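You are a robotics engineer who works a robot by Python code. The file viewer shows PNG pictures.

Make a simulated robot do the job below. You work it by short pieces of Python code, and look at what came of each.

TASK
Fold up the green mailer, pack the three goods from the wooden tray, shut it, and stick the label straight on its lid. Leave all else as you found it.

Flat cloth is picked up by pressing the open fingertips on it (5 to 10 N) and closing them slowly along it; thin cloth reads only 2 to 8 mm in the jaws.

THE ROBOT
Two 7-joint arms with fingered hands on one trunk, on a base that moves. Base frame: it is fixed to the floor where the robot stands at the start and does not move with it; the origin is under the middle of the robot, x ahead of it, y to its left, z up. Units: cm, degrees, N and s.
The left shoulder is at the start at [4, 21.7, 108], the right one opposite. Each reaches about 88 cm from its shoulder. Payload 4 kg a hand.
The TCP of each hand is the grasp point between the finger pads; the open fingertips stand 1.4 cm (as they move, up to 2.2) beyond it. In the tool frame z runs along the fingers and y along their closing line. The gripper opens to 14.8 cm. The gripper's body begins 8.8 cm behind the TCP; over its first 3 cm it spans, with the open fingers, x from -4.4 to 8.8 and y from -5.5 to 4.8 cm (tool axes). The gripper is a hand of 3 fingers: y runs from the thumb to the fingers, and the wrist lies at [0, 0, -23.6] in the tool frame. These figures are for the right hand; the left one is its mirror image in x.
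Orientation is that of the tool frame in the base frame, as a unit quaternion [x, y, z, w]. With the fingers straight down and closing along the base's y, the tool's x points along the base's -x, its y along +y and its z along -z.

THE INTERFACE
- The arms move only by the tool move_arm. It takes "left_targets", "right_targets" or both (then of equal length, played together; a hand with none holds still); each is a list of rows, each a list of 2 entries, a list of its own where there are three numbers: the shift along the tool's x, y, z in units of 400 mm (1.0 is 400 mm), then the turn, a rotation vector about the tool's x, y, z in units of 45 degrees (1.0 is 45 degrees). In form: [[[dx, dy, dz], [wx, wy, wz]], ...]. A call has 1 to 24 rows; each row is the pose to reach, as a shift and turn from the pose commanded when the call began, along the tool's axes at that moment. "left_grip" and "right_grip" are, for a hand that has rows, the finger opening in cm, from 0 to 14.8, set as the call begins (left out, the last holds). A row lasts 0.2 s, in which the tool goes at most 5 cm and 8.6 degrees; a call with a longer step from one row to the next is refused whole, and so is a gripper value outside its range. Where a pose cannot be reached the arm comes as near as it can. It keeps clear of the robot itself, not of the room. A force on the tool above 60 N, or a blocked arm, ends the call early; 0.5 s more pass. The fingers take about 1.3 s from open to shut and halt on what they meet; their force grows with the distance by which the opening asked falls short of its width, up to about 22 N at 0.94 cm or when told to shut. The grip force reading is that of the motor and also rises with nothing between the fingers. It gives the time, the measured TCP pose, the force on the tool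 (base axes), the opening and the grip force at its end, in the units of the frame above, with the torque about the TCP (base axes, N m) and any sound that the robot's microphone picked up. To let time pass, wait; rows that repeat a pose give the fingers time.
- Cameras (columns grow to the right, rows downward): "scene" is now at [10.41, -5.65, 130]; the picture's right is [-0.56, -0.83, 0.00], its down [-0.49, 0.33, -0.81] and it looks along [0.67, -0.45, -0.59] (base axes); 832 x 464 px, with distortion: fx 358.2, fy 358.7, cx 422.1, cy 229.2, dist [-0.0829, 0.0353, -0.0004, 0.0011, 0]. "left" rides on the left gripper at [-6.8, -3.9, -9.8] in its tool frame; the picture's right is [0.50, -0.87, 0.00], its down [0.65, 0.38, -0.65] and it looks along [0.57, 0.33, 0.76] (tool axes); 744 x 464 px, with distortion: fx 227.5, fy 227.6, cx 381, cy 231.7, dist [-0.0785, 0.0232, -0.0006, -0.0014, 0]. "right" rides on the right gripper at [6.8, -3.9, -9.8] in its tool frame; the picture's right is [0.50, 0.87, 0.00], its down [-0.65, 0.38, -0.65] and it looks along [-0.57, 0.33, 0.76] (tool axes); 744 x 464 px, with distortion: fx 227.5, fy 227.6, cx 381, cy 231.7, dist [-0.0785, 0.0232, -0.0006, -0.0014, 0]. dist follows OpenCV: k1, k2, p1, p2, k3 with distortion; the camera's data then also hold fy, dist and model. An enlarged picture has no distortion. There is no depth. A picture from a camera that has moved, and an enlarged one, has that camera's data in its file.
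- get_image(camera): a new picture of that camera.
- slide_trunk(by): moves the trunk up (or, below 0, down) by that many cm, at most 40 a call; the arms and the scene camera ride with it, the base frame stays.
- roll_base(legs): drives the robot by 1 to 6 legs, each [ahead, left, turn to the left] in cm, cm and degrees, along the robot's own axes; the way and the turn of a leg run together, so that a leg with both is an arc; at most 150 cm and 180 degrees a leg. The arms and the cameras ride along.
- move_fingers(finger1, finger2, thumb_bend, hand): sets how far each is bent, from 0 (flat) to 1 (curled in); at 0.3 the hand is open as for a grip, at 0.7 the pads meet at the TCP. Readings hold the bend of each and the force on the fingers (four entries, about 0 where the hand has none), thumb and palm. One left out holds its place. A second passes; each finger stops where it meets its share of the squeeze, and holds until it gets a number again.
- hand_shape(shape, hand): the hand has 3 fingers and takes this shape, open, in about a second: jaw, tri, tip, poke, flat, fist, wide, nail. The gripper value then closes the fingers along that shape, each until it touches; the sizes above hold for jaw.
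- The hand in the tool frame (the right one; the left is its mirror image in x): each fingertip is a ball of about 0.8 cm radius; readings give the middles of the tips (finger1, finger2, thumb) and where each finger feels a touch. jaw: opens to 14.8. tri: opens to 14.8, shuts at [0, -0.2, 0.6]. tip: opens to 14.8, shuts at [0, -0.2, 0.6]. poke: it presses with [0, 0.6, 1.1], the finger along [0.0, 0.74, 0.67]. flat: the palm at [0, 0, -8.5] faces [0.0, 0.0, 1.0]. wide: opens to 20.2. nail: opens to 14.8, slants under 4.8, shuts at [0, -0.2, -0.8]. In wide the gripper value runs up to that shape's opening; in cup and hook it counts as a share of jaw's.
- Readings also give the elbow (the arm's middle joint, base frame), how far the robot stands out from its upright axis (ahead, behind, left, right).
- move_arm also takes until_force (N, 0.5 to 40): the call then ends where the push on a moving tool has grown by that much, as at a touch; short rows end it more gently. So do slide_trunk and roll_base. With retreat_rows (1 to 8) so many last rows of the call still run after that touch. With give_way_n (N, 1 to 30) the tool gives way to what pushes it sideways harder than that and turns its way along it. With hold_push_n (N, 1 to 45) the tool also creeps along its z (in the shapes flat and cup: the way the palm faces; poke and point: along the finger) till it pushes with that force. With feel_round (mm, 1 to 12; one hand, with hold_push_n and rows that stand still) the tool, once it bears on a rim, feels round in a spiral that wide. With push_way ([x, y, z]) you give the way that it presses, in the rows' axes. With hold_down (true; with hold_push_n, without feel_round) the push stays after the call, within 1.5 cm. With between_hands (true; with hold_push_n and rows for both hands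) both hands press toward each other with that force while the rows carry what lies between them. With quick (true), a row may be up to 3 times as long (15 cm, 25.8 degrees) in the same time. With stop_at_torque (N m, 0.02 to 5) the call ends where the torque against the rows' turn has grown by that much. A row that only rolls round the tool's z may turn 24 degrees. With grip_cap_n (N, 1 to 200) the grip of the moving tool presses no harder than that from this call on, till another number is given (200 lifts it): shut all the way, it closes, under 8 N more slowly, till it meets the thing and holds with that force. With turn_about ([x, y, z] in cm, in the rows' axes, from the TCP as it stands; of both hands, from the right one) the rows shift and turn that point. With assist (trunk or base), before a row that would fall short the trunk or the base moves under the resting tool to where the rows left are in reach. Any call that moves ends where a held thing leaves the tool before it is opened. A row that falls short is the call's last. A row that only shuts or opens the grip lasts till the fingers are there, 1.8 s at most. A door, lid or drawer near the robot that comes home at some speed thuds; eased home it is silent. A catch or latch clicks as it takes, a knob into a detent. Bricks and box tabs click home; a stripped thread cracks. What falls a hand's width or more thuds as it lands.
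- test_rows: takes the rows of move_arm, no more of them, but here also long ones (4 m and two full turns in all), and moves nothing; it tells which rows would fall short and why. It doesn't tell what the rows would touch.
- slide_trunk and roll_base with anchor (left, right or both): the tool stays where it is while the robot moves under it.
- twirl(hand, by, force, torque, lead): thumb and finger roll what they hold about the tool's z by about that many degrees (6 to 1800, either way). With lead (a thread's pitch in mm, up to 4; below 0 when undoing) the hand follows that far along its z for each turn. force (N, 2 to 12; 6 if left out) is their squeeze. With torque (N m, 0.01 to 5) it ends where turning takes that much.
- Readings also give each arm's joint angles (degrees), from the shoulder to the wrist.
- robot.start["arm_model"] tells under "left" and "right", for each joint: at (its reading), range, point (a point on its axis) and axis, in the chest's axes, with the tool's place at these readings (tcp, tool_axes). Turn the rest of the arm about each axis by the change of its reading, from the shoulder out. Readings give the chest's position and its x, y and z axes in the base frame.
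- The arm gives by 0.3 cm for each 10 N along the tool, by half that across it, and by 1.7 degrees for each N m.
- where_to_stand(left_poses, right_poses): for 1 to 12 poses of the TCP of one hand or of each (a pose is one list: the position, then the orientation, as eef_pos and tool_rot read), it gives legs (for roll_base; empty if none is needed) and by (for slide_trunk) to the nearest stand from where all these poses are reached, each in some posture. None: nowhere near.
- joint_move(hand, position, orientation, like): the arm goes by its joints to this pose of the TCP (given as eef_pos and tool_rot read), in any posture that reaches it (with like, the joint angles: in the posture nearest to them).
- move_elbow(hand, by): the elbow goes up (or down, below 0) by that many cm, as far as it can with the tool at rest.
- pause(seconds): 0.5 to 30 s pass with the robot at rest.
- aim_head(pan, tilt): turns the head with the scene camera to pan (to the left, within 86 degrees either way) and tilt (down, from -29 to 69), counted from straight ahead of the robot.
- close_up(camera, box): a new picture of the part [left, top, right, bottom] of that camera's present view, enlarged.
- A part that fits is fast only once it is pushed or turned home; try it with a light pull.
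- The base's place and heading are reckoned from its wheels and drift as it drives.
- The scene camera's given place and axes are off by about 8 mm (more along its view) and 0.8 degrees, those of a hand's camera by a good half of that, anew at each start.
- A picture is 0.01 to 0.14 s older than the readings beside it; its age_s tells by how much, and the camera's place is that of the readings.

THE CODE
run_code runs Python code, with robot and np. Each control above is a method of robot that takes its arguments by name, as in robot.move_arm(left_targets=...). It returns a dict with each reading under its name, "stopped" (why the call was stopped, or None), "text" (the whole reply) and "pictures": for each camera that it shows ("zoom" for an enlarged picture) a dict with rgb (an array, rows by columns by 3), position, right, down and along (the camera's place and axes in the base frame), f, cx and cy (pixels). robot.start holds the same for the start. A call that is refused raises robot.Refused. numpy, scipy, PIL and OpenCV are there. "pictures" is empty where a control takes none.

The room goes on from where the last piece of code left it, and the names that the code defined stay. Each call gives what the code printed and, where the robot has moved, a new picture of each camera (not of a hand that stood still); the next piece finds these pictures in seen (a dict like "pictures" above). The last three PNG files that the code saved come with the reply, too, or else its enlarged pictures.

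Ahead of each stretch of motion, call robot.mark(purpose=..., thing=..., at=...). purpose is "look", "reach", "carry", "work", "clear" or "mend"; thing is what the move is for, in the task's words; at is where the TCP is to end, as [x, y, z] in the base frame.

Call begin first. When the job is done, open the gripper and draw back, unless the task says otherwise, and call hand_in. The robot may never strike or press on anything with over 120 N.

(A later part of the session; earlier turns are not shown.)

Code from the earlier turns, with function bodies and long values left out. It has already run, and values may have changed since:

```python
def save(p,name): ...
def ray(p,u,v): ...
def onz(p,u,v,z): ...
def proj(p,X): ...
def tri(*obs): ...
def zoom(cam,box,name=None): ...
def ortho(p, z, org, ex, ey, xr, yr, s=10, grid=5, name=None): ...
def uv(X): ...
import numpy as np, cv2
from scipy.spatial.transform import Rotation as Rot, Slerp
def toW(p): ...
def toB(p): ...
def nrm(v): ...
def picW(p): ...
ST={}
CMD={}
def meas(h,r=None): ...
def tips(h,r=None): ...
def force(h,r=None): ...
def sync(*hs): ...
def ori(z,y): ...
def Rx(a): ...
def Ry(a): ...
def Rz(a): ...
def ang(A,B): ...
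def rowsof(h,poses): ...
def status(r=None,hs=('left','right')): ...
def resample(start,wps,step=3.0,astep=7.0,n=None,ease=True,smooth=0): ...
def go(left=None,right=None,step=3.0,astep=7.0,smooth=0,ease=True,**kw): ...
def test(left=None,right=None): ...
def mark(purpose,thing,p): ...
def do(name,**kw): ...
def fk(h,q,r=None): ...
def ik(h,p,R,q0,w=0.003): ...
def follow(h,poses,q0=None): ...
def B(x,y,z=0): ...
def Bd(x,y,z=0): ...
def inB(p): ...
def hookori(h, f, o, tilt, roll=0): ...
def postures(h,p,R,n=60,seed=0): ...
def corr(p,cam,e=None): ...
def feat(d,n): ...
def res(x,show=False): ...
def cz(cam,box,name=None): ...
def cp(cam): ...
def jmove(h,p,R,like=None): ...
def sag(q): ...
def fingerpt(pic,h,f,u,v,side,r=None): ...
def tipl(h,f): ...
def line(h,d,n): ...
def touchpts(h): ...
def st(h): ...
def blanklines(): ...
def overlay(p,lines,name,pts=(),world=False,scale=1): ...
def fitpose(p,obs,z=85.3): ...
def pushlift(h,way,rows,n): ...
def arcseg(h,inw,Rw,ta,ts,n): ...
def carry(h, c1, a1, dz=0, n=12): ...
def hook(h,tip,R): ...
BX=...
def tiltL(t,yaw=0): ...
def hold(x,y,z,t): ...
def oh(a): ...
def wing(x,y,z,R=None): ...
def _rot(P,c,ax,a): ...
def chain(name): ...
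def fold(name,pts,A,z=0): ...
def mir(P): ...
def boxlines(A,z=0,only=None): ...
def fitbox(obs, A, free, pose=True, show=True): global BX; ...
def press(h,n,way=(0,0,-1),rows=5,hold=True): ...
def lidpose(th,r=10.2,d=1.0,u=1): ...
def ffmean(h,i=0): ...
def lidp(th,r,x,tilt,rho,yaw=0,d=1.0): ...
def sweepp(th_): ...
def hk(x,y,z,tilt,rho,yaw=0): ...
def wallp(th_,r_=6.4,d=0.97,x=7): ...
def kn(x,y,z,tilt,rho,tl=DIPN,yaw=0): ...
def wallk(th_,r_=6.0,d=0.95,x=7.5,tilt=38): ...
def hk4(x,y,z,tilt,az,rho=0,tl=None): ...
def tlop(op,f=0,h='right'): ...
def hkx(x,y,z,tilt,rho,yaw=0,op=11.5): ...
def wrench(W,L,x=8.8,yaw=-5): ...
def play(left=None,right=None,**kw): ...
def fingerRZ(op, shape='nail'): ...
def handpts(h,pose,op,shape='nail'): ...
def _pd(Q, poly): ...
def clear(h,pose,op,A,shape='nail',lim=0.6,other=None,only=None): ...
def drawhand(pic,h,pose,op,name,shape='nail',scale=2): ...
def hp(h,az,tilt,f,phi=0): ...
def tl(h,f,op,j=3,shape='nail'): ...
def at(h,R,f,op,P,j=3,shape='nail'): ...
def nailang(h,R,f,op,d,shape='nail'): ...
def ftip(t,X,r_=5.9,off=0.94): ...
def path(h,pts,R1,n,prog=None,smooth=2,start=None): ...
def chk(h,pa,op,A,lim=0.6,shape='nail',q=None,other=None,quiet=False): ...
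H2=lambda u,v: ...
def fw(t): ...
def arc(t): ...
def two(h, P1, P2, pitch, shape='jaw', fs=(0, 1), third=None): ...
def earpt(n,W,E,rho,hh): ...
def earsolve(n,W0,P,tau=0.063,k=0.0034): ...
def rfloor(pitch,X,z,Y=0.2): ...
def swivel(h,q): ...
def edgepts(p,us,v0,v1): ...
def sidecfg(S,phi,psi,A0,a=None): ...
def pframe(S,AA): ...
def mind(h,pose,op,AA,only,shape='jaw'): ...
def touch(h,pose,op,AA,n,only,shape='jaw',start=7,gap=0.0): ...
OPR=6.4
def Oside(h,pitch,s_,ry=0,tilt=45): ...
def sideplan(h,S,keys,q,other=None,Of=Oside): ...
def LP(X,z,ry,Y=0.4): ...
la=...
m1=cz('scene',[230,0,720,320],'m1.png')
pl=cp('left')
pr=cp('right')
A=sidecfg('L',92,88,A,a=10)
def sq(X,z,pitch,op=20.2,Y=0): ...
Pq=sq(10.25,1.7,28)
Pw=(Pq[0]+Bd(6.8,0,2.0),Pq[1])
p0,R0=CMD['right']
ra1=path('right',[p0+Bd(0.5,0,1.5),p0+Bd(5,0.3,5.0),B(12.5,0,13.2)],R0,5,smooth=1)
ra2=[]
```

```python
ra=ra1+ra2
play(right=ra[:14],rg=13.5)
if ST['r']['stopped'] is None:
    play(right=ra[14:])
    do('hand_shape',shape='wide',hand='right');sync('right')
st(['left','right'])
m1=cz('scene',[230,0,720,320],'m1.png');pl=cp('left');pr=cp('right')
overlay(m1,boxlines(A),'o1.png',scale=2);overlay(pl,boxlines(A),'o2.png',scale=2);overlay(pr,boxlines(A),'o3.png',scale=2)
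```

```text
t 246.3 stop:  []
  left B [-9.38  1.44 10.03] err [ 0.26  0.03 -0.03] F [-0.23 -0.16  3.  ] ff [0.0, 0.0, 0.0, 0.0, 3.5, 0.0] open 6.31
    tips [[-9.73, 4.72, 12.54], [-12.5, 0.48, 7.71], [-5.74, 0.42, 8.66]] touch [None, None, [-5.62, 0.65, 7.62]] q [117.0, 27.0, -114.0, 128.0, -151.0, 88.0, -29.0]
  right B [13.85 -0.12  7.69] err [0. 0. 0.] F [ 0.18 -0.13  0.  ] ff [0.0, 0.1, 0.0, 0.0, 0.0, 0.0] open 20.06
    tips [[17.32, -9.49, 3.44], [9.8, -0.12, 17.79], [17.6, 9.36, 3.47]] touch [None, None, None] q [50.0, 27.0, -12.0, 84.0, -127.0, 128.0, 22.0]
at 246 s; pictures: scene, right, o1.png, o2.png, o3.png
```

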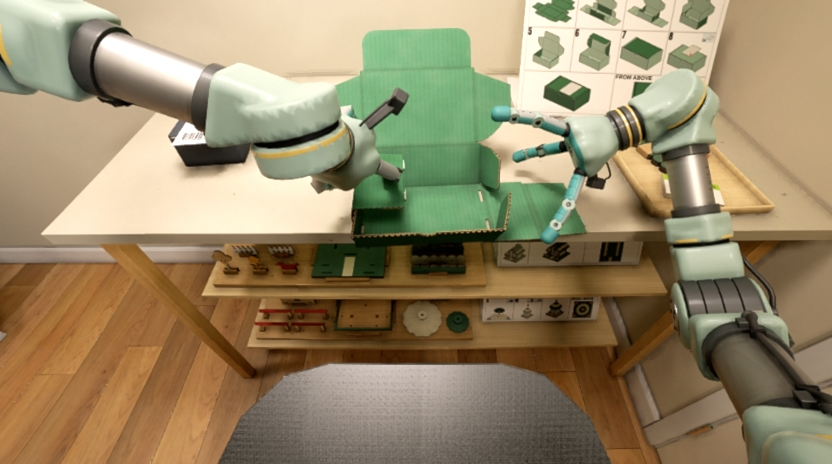

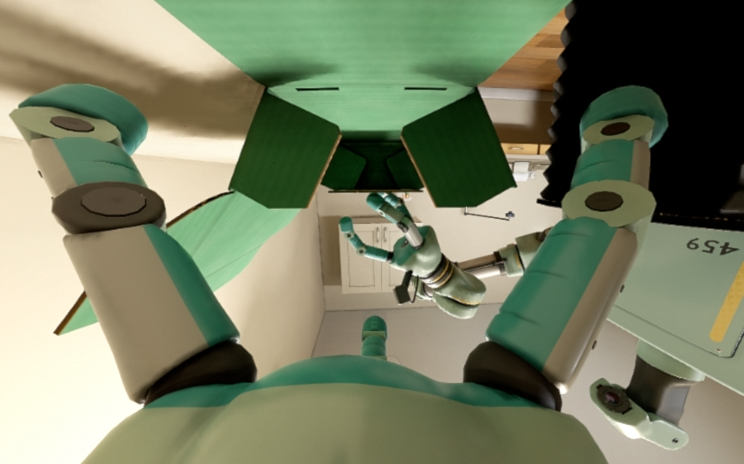

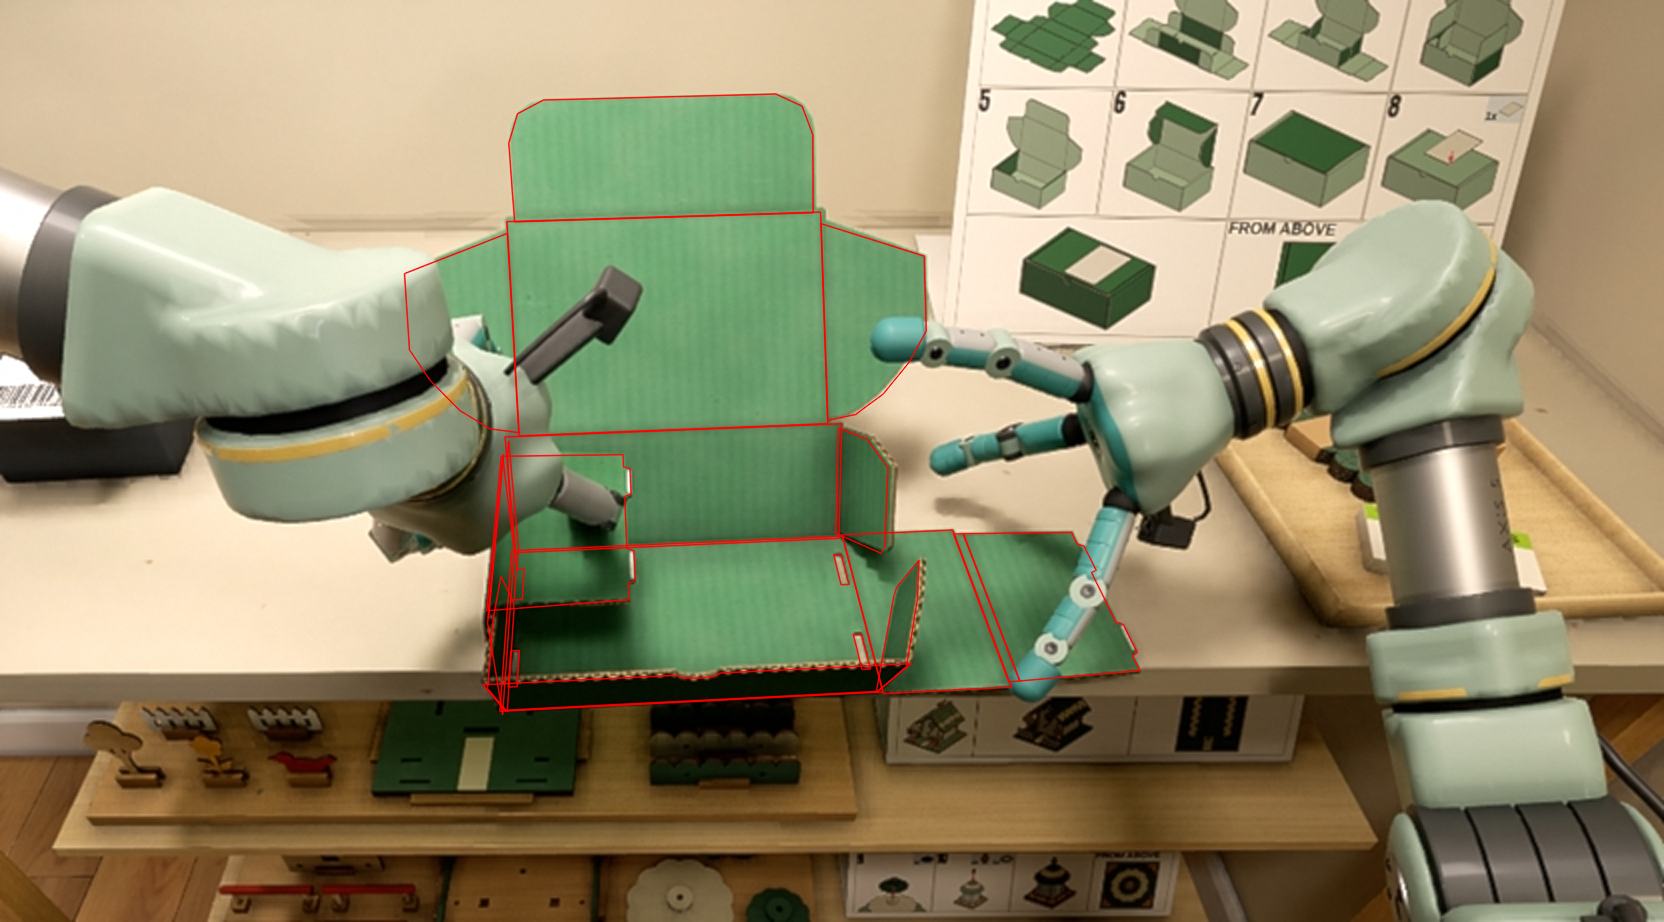

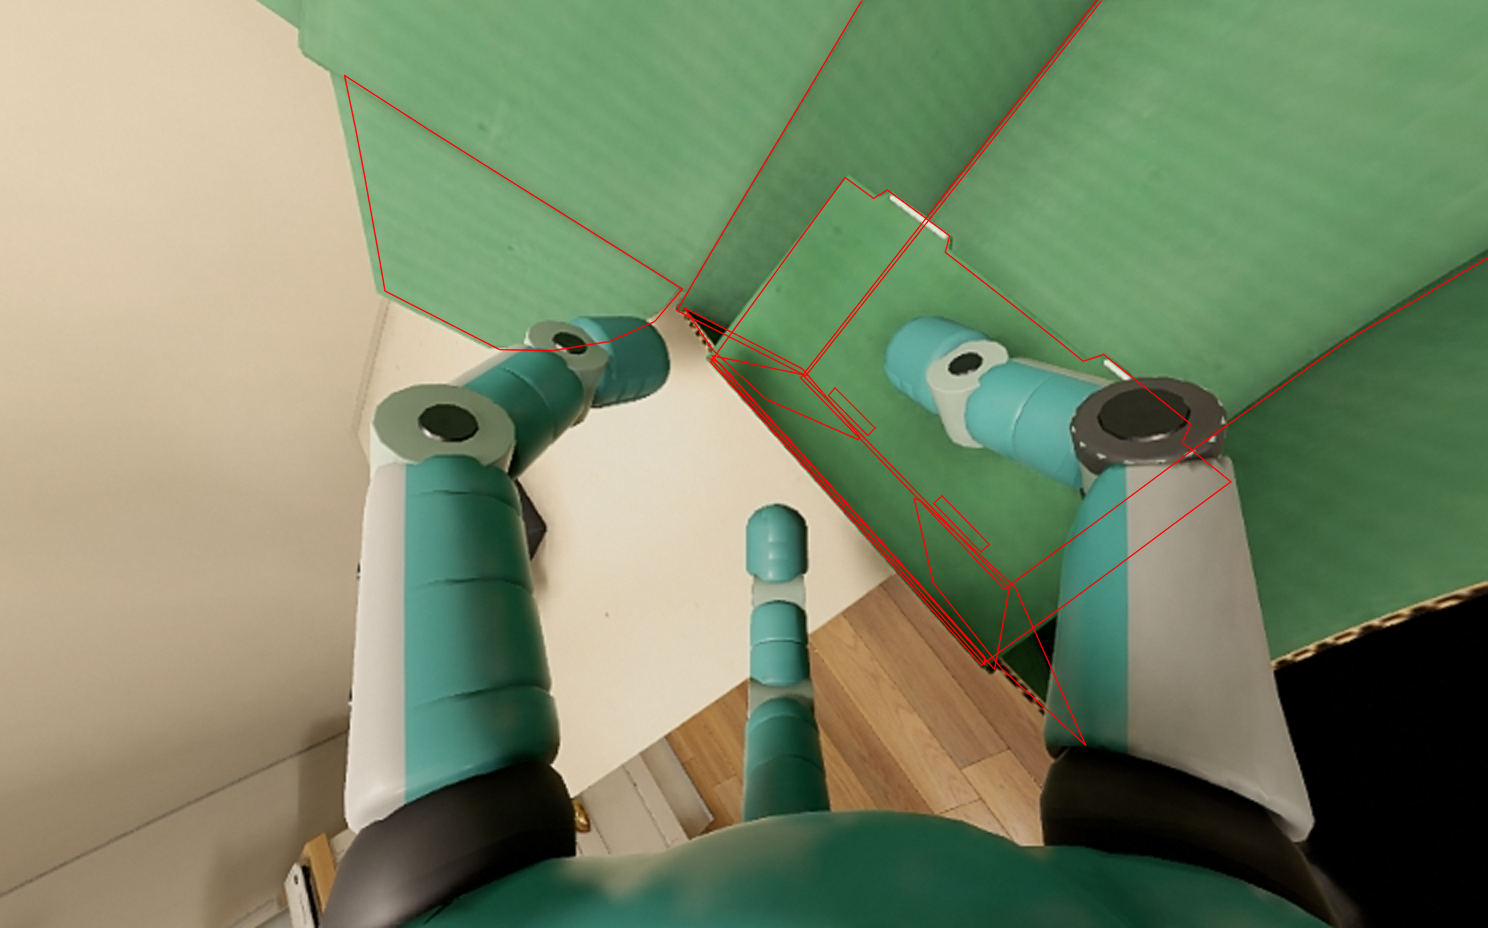

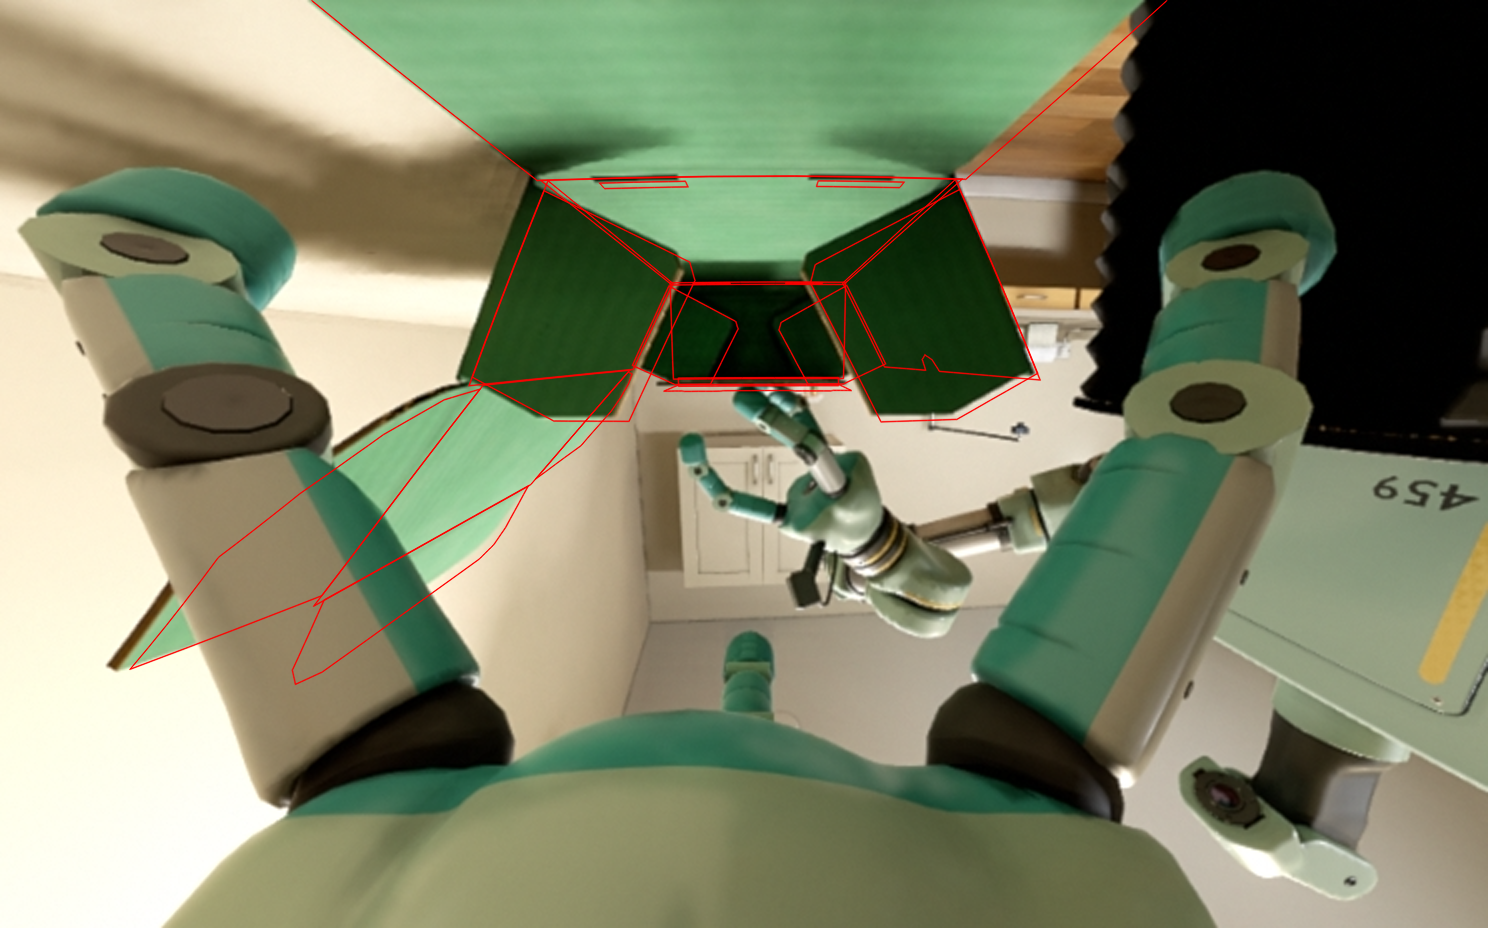

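```python
Pq=sq(10.3,1.7,28,Y=0.15)
p0,R0=CMD['right']
mark('work','green mailer: hold the long walls upright',Pq[0])
play(right=[(p0*0.7+Pq[0]*0.3+Bd(0,0,-0.4),Pq[1]),(p0*0.35+Pq[0]*0.65+Bd(0,0,-0.4),Pq[1]),(p0*0.1+Pq[0]*0.9+Bd(0,0,-0.1),Pq[1]),Pq])
st('right')
play(right=[Pq]*6,rg=15.5,grip_cap_n=12)
st(['left','right']);print(ST['r']['right_gripper_force'],ST['r']['right_bend'])
A.update(F=88,B=88)
m1=cz('scene',[230,0,720,320],'m1.png');pl=cp('left');pr=cp('right')
overlay(m1,boxlines(A),'o1.png',scale=2);overlay(pl,boxlines(A),'o2.png',scale=2);overlay(pr,boxlines(A),'o3.png',scale=2)
```

```text
t 247.7 stop:  []
  right B [6.71 0.   5.8 ] err [ 0.03 -0.15 -0.15] F [ 1.   -0.68  0.1 ] ff [1.0, 0.1, 0.1, 0.0, 0.0, 0.0] open 20.14
    tips [[10.26, -9.44, 1.48], [2.57, 0.15, 16.12], [10.46, 9.48, 1.59]] touch [[10.79, -8.46, 2.57], None, None] q [47.0, 19.0, -13.0, 89.0, -132.0, 124.0, 28.0]
t 249.7 stop:  []
  left B [-9.39  1.4   9.92] err [ 0.25 -0.01 -0.14] F [-1.36  0.33  1.1 ] ff [0.1, 1.9, 0.0, 0.0, 1.5, 0.0] open 6.45
    tips [[-9.63, 4.39, 12.33], [-12.75, 0.39, 7.75], [-5.75, 0.38, 8.54]] touch [None, [-12.15, 0.33, 7.43], [-5.63, 0.56, 7.55]] q [117.0, 27.0, -114.0, 128.0, -151.0, 88.0, -29.0]
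  right B [6.7  0.03 5.81] err [ 0.01 -0.12 -0.14] F [ 0.95  0.25 -0.3 ] ff [0.5, 0.1, 0.0, 0.0, 0.7, 0.0] open 13.35
    tips [[8.0, -6.79, 2.22], [2.92, 0.09, 10.88], [7.68, 6.0, 2.31]] touch [[7.25, -6.71, 2.07], None, [10.1, 5.44, 4.15]] q [47.0, 19.0, -13.0, 89.0, -132.0, 124.0, 28.0]
1.8 [0.32, 0.4, 0.34]
at 250 s; pictures: scene, right, left, o1.png, o2.png, o3.png
```

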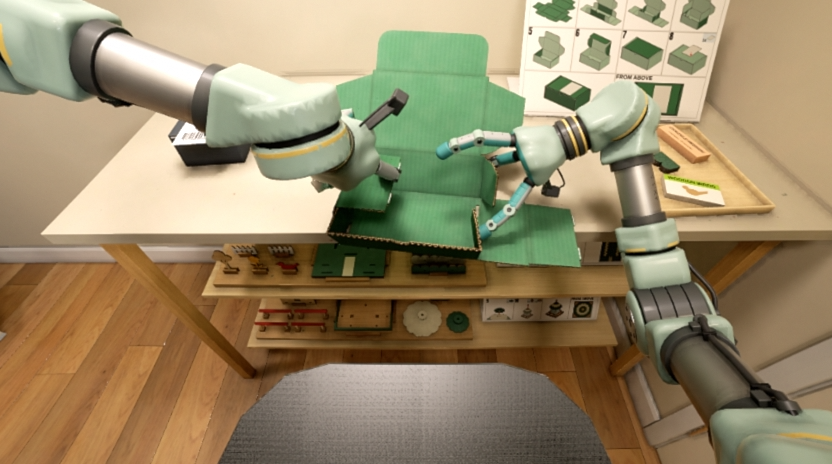

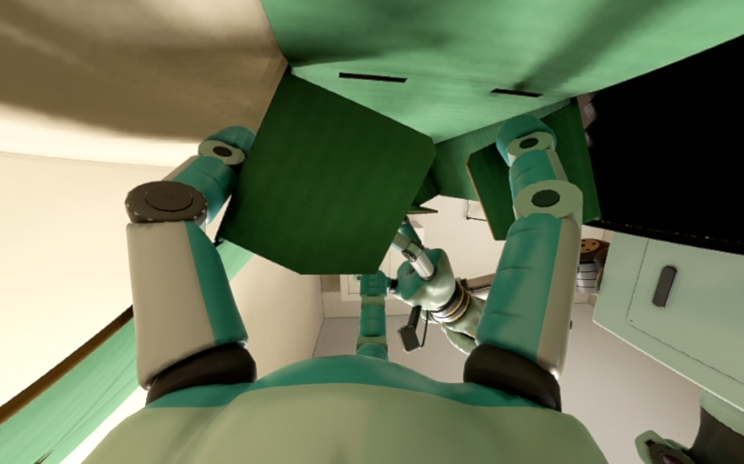

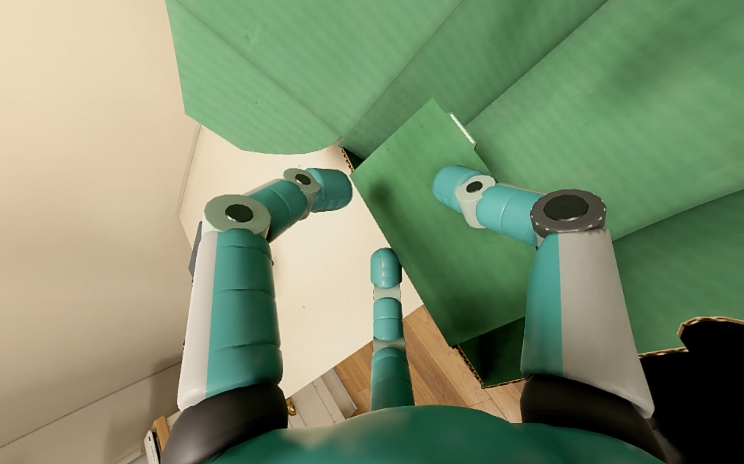

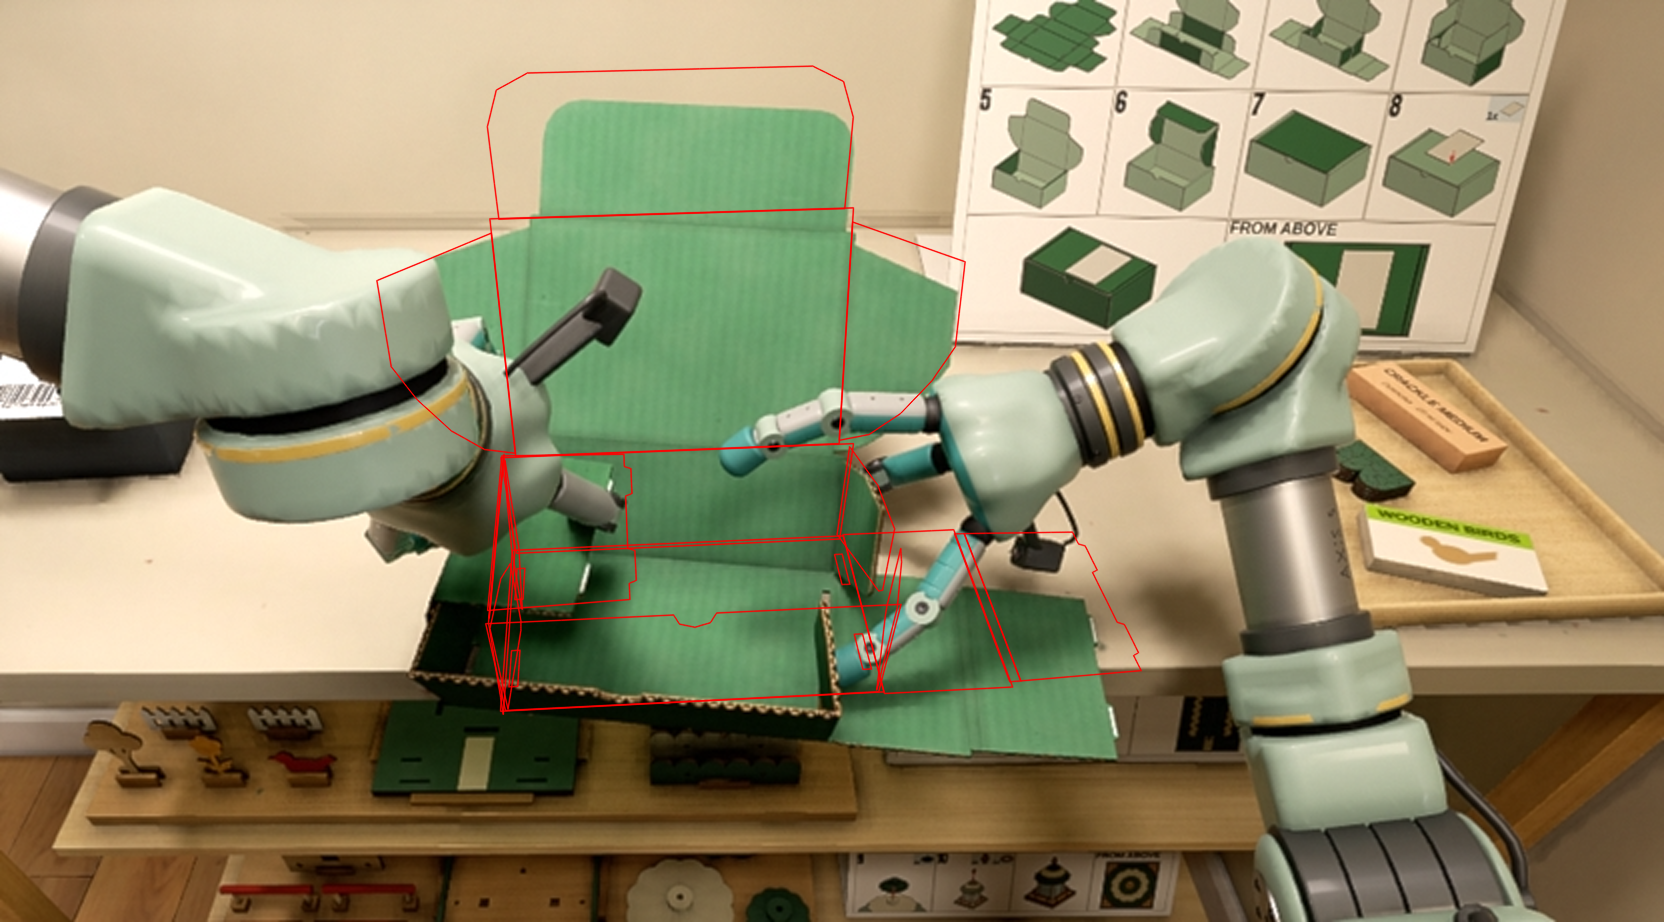

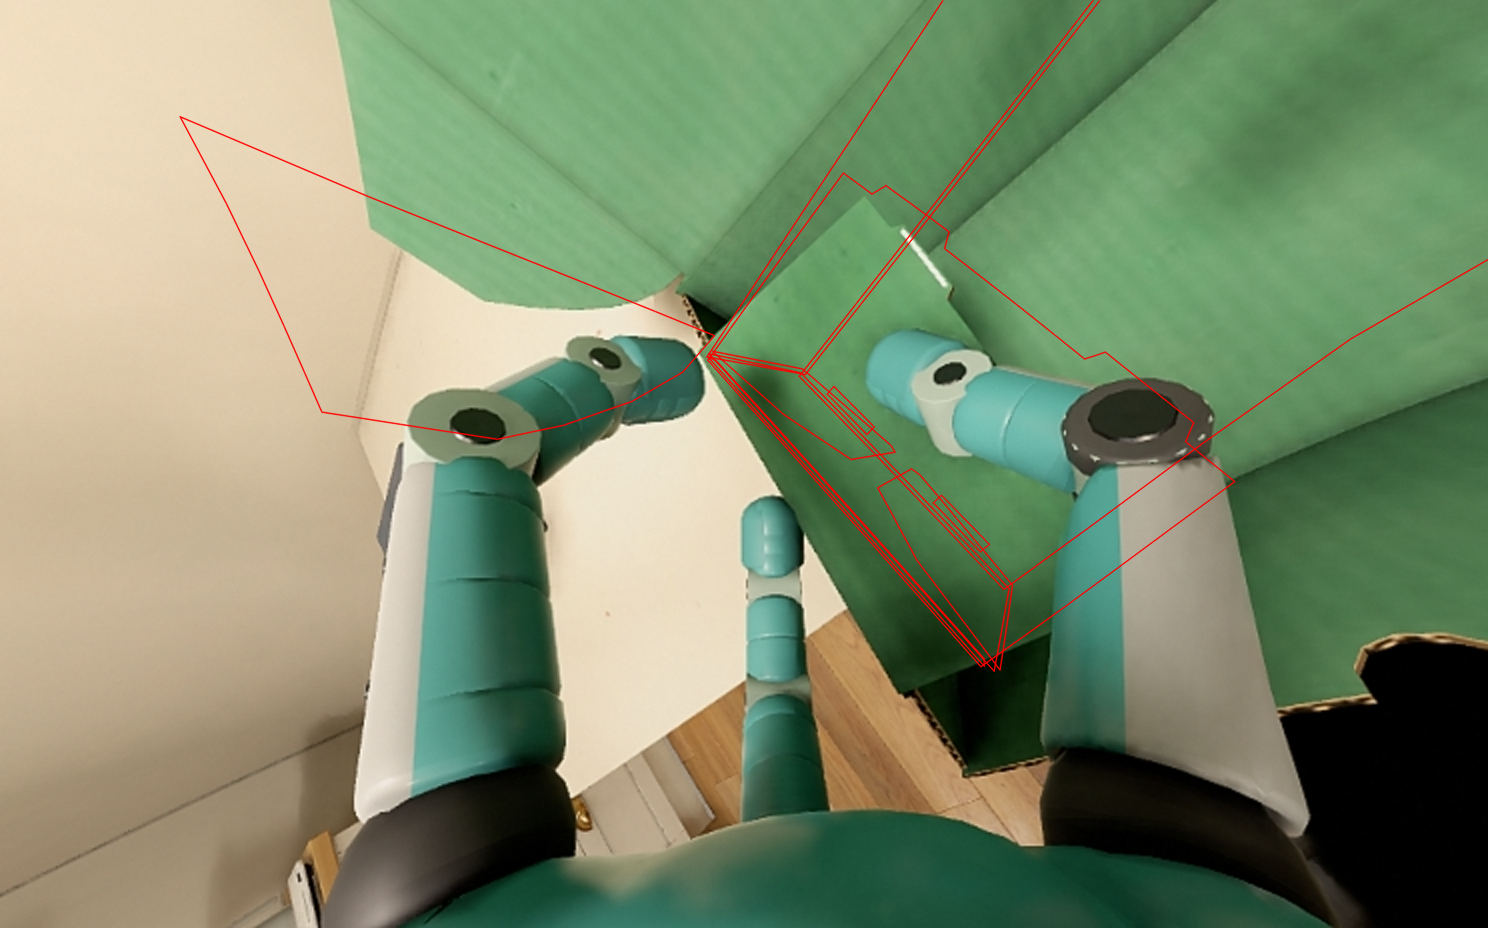

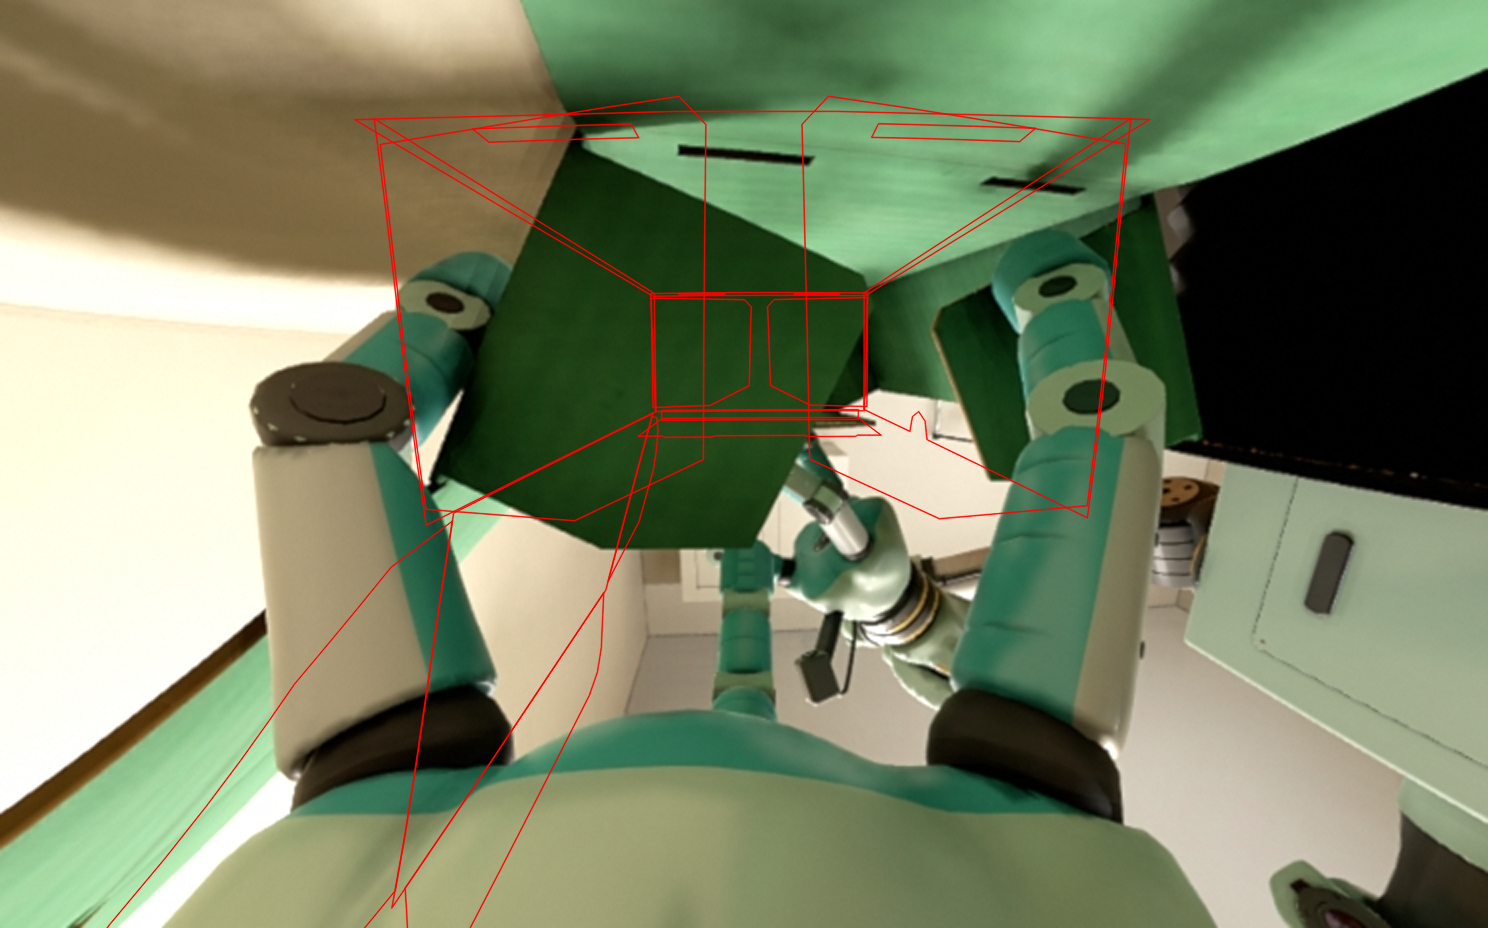

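```python
print(ST['r']['text'][:200]);print(ST['r']['left_bend'],ST['r']['left_fingertips'],ST['r']['left_gripper_force'])
A.update(F=60,B=62,eFR=100,eBR=75)
obs=[(m1,'bR',(26.03,-6.08),H2(1116,757)),(m1,'bR',(26.03,6.08),H2(1085,600)),(m1,'wR',(16.15,24.2),H2(957,292)),(m1,'F',(0,-13,-.14),H2(614,696)),(m1,'F',(10.6,-14.02,-.14),H2(839,713)),(m1,'F',(-10.6,-14.02,-.14),H2(411,673)),(m1,'eFR',(16.81,-12.21,-.14),H2(826,592)),
(m1,'tuck',(0,33.8),H2(701,104)),(pr,'base',(10.22,3.54),H2(745,155)),(pr,'base',(10.22,-3.54),H2(1033,186)),(pl,'bL',(-26.03,6.08,-.28),H2(866,197)),(pl,'bL',(-18.85,6.4,-.28),H2(703,351)),(pl,'bL',(-18.85,-6.4,-.28),H2(903,692)),(pl,'F',(-10.6,-14.02,-.14),H2(966,774)),(pl,'B',(-10.6,14.1),H2(682,274)),(m1,'bL',(-26.03,-6.08,-.28),H2(574,612)),(pr,'eBR',(16.81,12.21,-.28),H2(756,546))]
BXold=dict(BX)
A=fitbox(obs,A,['B','lid','F','eFR','eBR','sL','bL'])
st(['left','right'])
overlay(m1,boxlines(A),'o1.png',scale=2);overlay(pl,boxlines(A),'o2.png',scale=2);overlay(pr,boxlines(A),'o3.png',scale=2)
```

```text
t: 249.7
left_eef_pos: [54.68, -47.53, 95.22]
left_tool_rot: [0.142, 0.91, 0.071, 0.382]
left_ft_force: [0.1, 1.4, 1.1]
left_mean force: [-0.31, 0.88, 2.44]
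left_moment: [-0.01, 0.04, -0.04]
left_open
[0.54, 0.52, 0.53] [[-3.34, 1.86, 0.42], [3.48, 2.16, 0.47], [0.02, -3.98, 0.6]] 5.1
pose [-0.77 30.81 -7.44] {'B': 60.3, 'lid': -13.8, 'F': 62.9, 'eFR': 99.5, 'eBR': 78.5, 'sL': 95.8, 'bL': 77.3} res [0.25 0.12 0.22 0.56 0.21 0.04 0.49 0.19 0.18 0.18 0.1  0.25 0.15 0.38 1.03 0.35 0.42]
t 249.7 stop:  []
  left B [-7.88  1.25  9.92] err [ 0.25  0.04 -0.14] F [-1.4   0.06  1.1 ] ff [0.1, 1.9, 0.0, 0.0, 1.5, 0.0] open 6.45
    tips [[-8.68, 4.14, 12.33], [-10.99, -0.37, 7.75], [-4.11, 0.95, 8.54]] touch [None, [-10.39, -0.32, 7.43], [-4.02, 1.15, 7.55]] q [117.0, 27.0, -114.0, 128.0, -151.0, 88.0, -29.0]
  right B [8.17 2.97 5.81] err [ 0.04 -0.12 -0.14] F [ 0.89  0.42 -0.3 ] ff [0.5, 0.1, 0.0, 0.0, 0.7, 0.0] open 13.35
    tips [[10.75, -3.47, 2.22], [4.46, 2.32, 10.88], [8.0, 9.02, 2.31]] touch [[10.0, -3.54, 2.07], None, [10.48, 8.93, 4.15]] q [47.0, 19.0, -13.0, 89.0, -132.0, 124.0, 28.0]
at 250 s; pictures: o1.png, o2.png, o3.png
```

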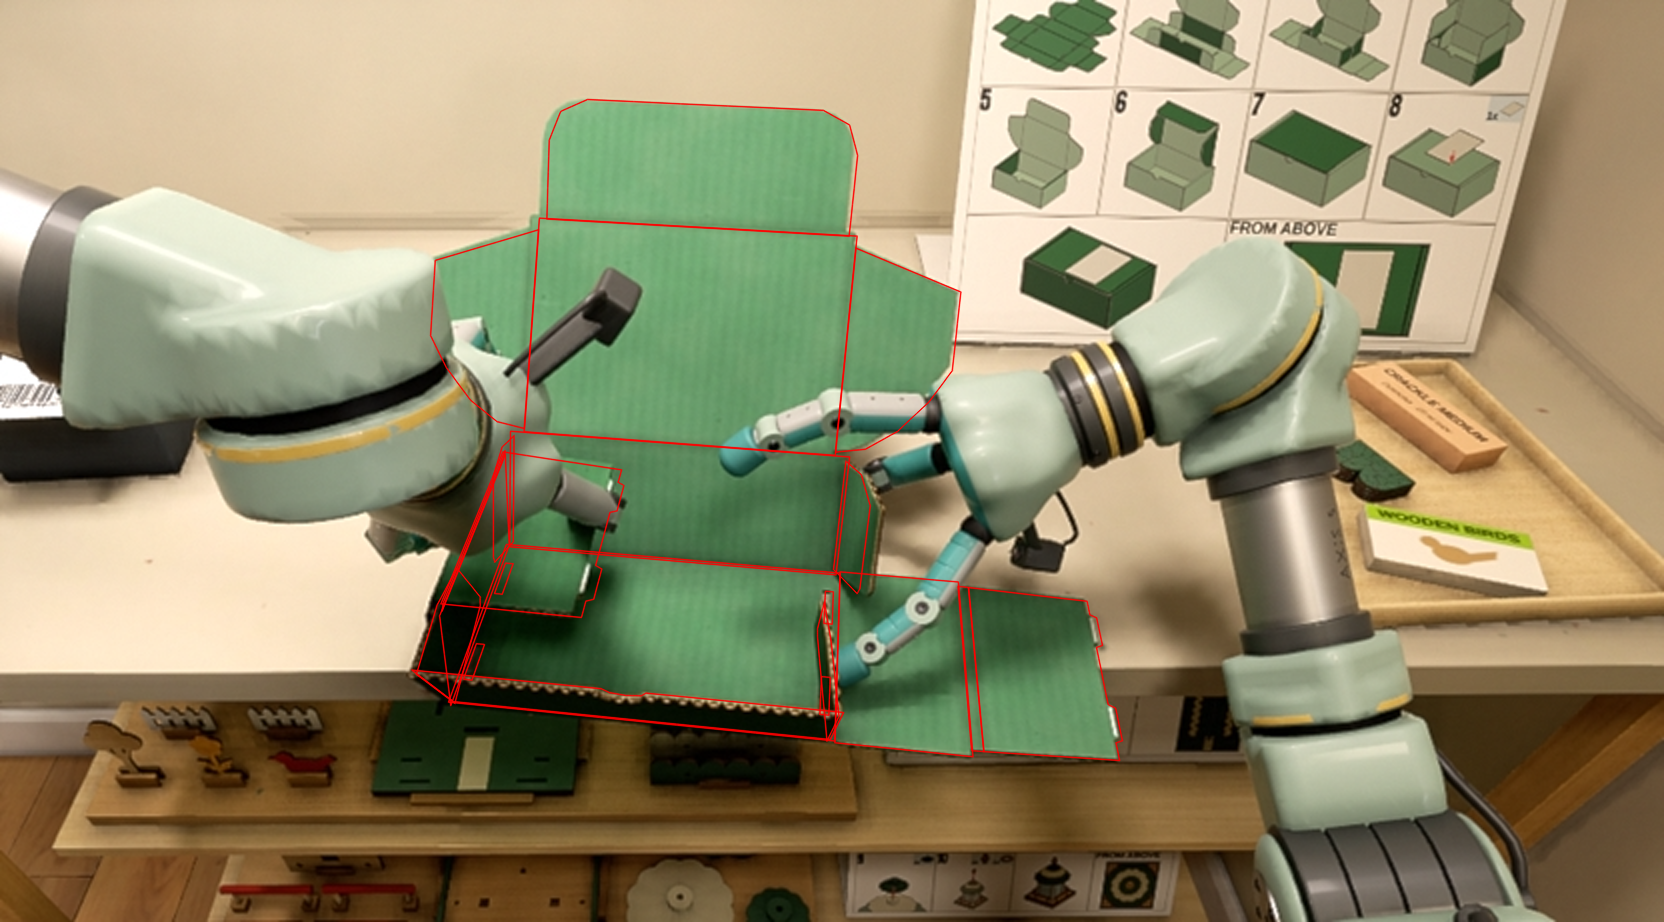

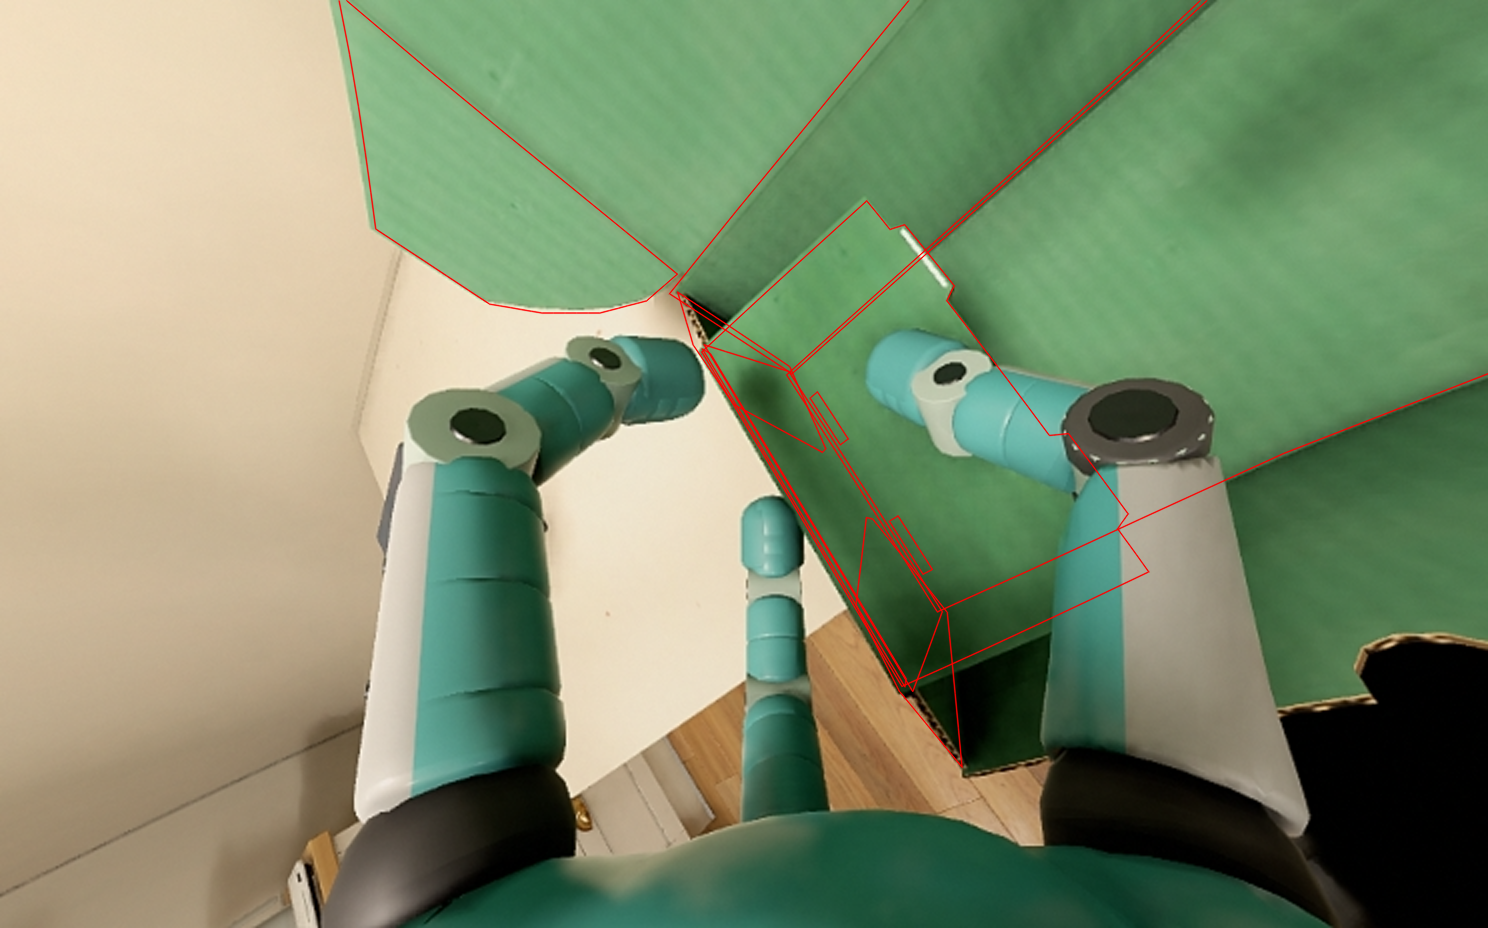

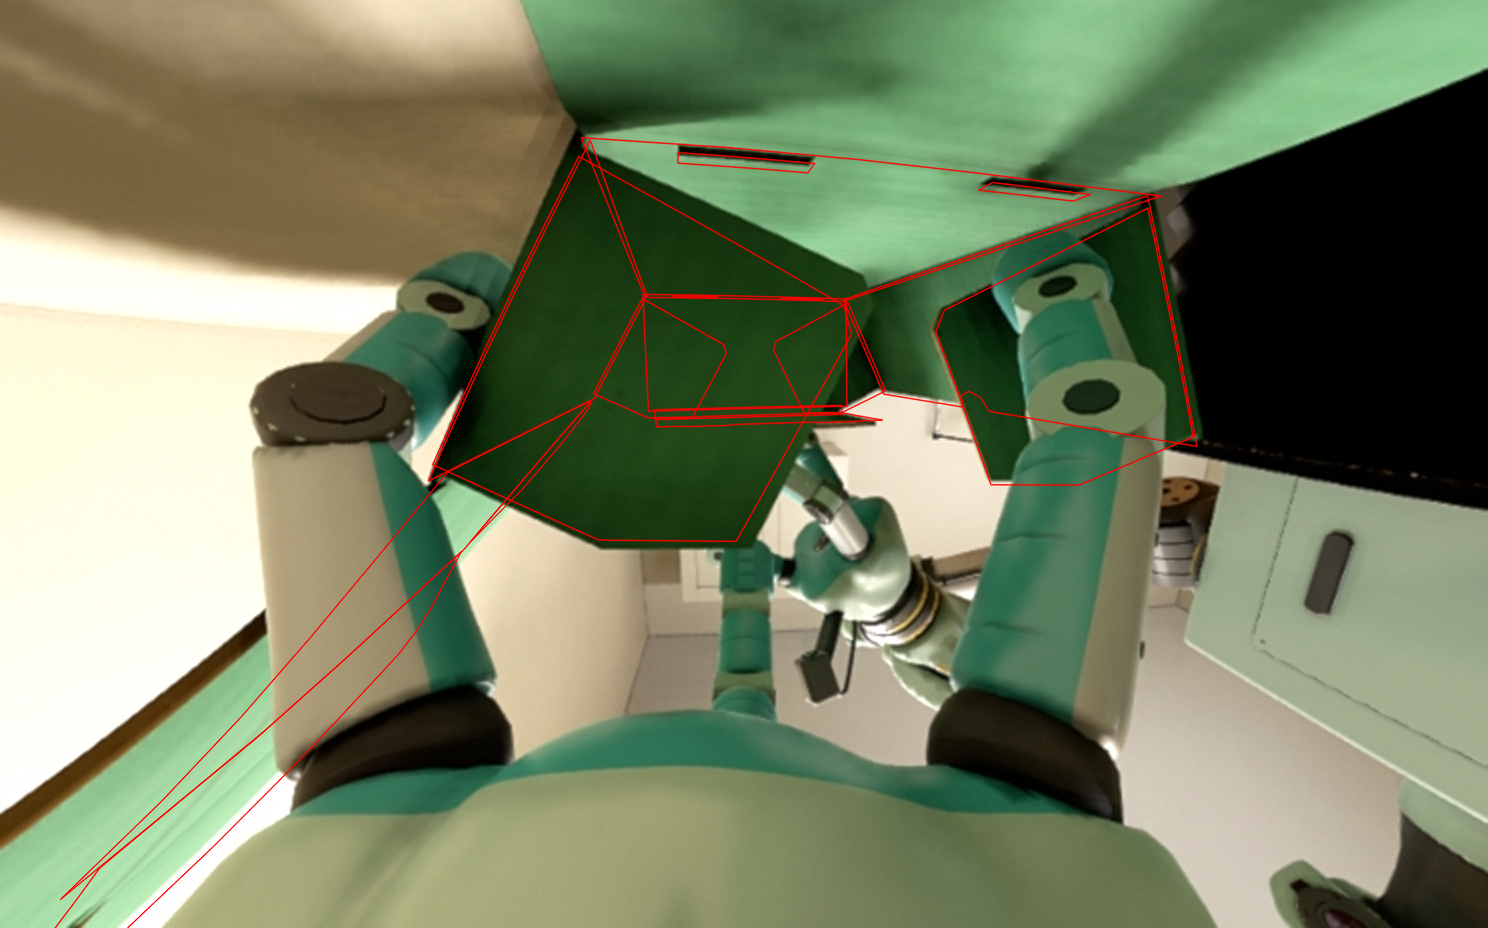

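```python
A.update(eFR=76,eBR=76)
def sq2(X,z,pitch,op=20.2,Y=0):
    R_=hp('right',0,90-pitch,0,180);m_=(tl('right',1,op,3,'jaw')+tl('right',2,op,3,'jaw'))/2
    return (B(X,Y,z)-R_@m_,R_)
for X,z,pt in((8.8,1.3,4),(8.5,1.2,2),(9.0,1.5,5)):
    P_=sq2(X,z,pt);print(X,z,pt,inB(P_[0]).round(1),clear('right',P_,20.2,A,'jaw',1.2))
    for op,W in((18.4,76),(16.6,90)):print('   ',op,inB(P_[0]+P_[1]@tl('right',2,op,3,'jaw')).round(1),clear('right',(P_[0]+Bd(0.7 if W>80 else 0,0,0),P_[1]),op,dict(A,F=W,B=W),'jaw',1.0))
Pq=sq2(8.7,1.25,3);Pw=(Pq[0]+Bd(6.8,0,1.6),Pq[1])
sync('right');p0,R0=CMD['right'];zt=R0[:,2]*[1,1,0];zt/=np.linalg.norm(zt)
ra1=path('right',[p0-zt*6.5+[0,0,2.5]],R0,4,smooth=0)
sl=Slerp([0,1],Rot.from_matrix([R0,Pq[1]]));ra2=[]
for u in np.linspace(0,1,17)[1:]:
    ra2.append(((1-u)**2*ra1[-1][0]+2*u*(1-u)*B(21,0.5,14)+u*u*(Pw[0]+Bd(1.5,0,0.5)),sl(u).as_matrix()))
print(ang(R0,Pq[1]))
q=chk('right',ra1+ra2,14.8,A,lim=0.8,shape='jaw');print(follow('right',[Pq],q),fk('right',follow('right',[Pq],q)[0])[2].round())
print(test(right=ra1+ra2+[Pq]))
```

```text
8.8 1.3 4 [ 7.2 -0.   6.7] {'f3>F': (0.04, 'mid', 'out'), 'f2>B': (-0.03, 'mid', 'out'), 'f3>eFR': (0.08, 'mid', 'out'), 'f2>eBR': (0.02, 'mid', 'out'), 'f2>table': (0.85, 'tip')}
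    18.4 [ 8.2 -8.7  1.7] {'f3>F': (-0.26, 'mid', 'out'), 'f2>B': (-0.26, 'mid', 'out'), 'f3>eFR': (-0.23, 'mid', 'out'), 'f2>eBR': (-0.23, 'mid', 'out')}
    16.6 [ 7.5 -7.9  2.1] {'f3>F': (-0.1, 'mid', 'out'), 'f2>B': (-0.1, 'mid', 'out'), 'f3>eFR': (-0.07, 'mid', 'out'), 'f2>eBR': (-0.07, 'mid', 'out')}
8.5 1.2 2 [ 7.1 -0.   6.6] {'f3>F': (-0.12, 'mid', 'out'), 'f2>B': (-0.2, 'mid', 'out'), 'f3>eFR': (-0.08, 'mid', 'out'), 'f2>eBR': (-0.16, 'mid', 'out'), 'f2>table': (0.75, 'tip')}
    18.4 [ 7.9 -8.7  1.6] {'f3>F': (-0.32, 'mid', 'out'), 'f2>B': (-0.32, 'mid', 'out'), 'f3>eFR': (-0.31, 'mid', 'out'), 'f2>eBR': (-0.31, 'mid', 'out')}
    16.6 [ 7.3 -7.9  2.1] {'f3>F': (-0.23, 'mid', 'out'), 'f2>B': (-0.23, 'mid', 'out'), 'f3>eFR': (-0.21, 'mid', 'out'), 'f2>eBR': (-0.21, 'mid', 'out')}
9.0 1.5 5 [ 7.3 -0.   6.8] {'f3>F': (0.14, 'mid', 'out'), 'f2>B': (0.03, 'dist', 'out'), 'f3>eFR': (0.17, 'dist', 'out'), 'f2>eBR': (0.05, 'dist', 'out'), 'f2>table': (1.05, 'tip')}
    18.4 [ 8.4 -8.7  1.9] {'f3>F': (-0.19, 'mid', 'out'), 'f2>B': (-0.19, 'mid', 'out'), 'f3>eFR': (-0.15, 'mid', 'out'), 'f2>eBR': (-0.15, 'mid', 'out')}
    16.6 [ 7.7 -7.9  2.3] {'f3>F': (0.01, 'mid', 'out'), 'f2>B': (0.01, 'mid', 'out'), 'f3>eFR': (0.05, 'mid', 'out'), 'f2>eBR': (0.05, 'mid', 'out')}
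124.36833273901696
  r 0 [9.3 3.2 6.3] 0.0 {'f1>eFR': (-0.45, 'tip', 'out')}
right end q [  34.    4.   27.   99. -150.  149.  133.] worst 0.0 elbow [25.  7. 79.]
(array([  32.47,   -6.38,   22.95,  100.72, -155.2 ,  141.95,  133.36]), np.float64(0.0003502077455291706)) [[ 14. -16. 108.]
 [ 21. -16. 108.]
 [ 20. -10.  99.]
 [ 19.   6.  79.]
 [ 22.  14.  82.]
 [ 30.  27.  93.]
 [ 24.  28.  93.]]
every row is in reach
right fingertips at the last pose, as now bent (base frame): [[53.2, -61.7, 100.8], [60.6, -62.4, 87.8], [45.9, -62.1, 87.8]]
at 251 s; pictures: scene, right
```

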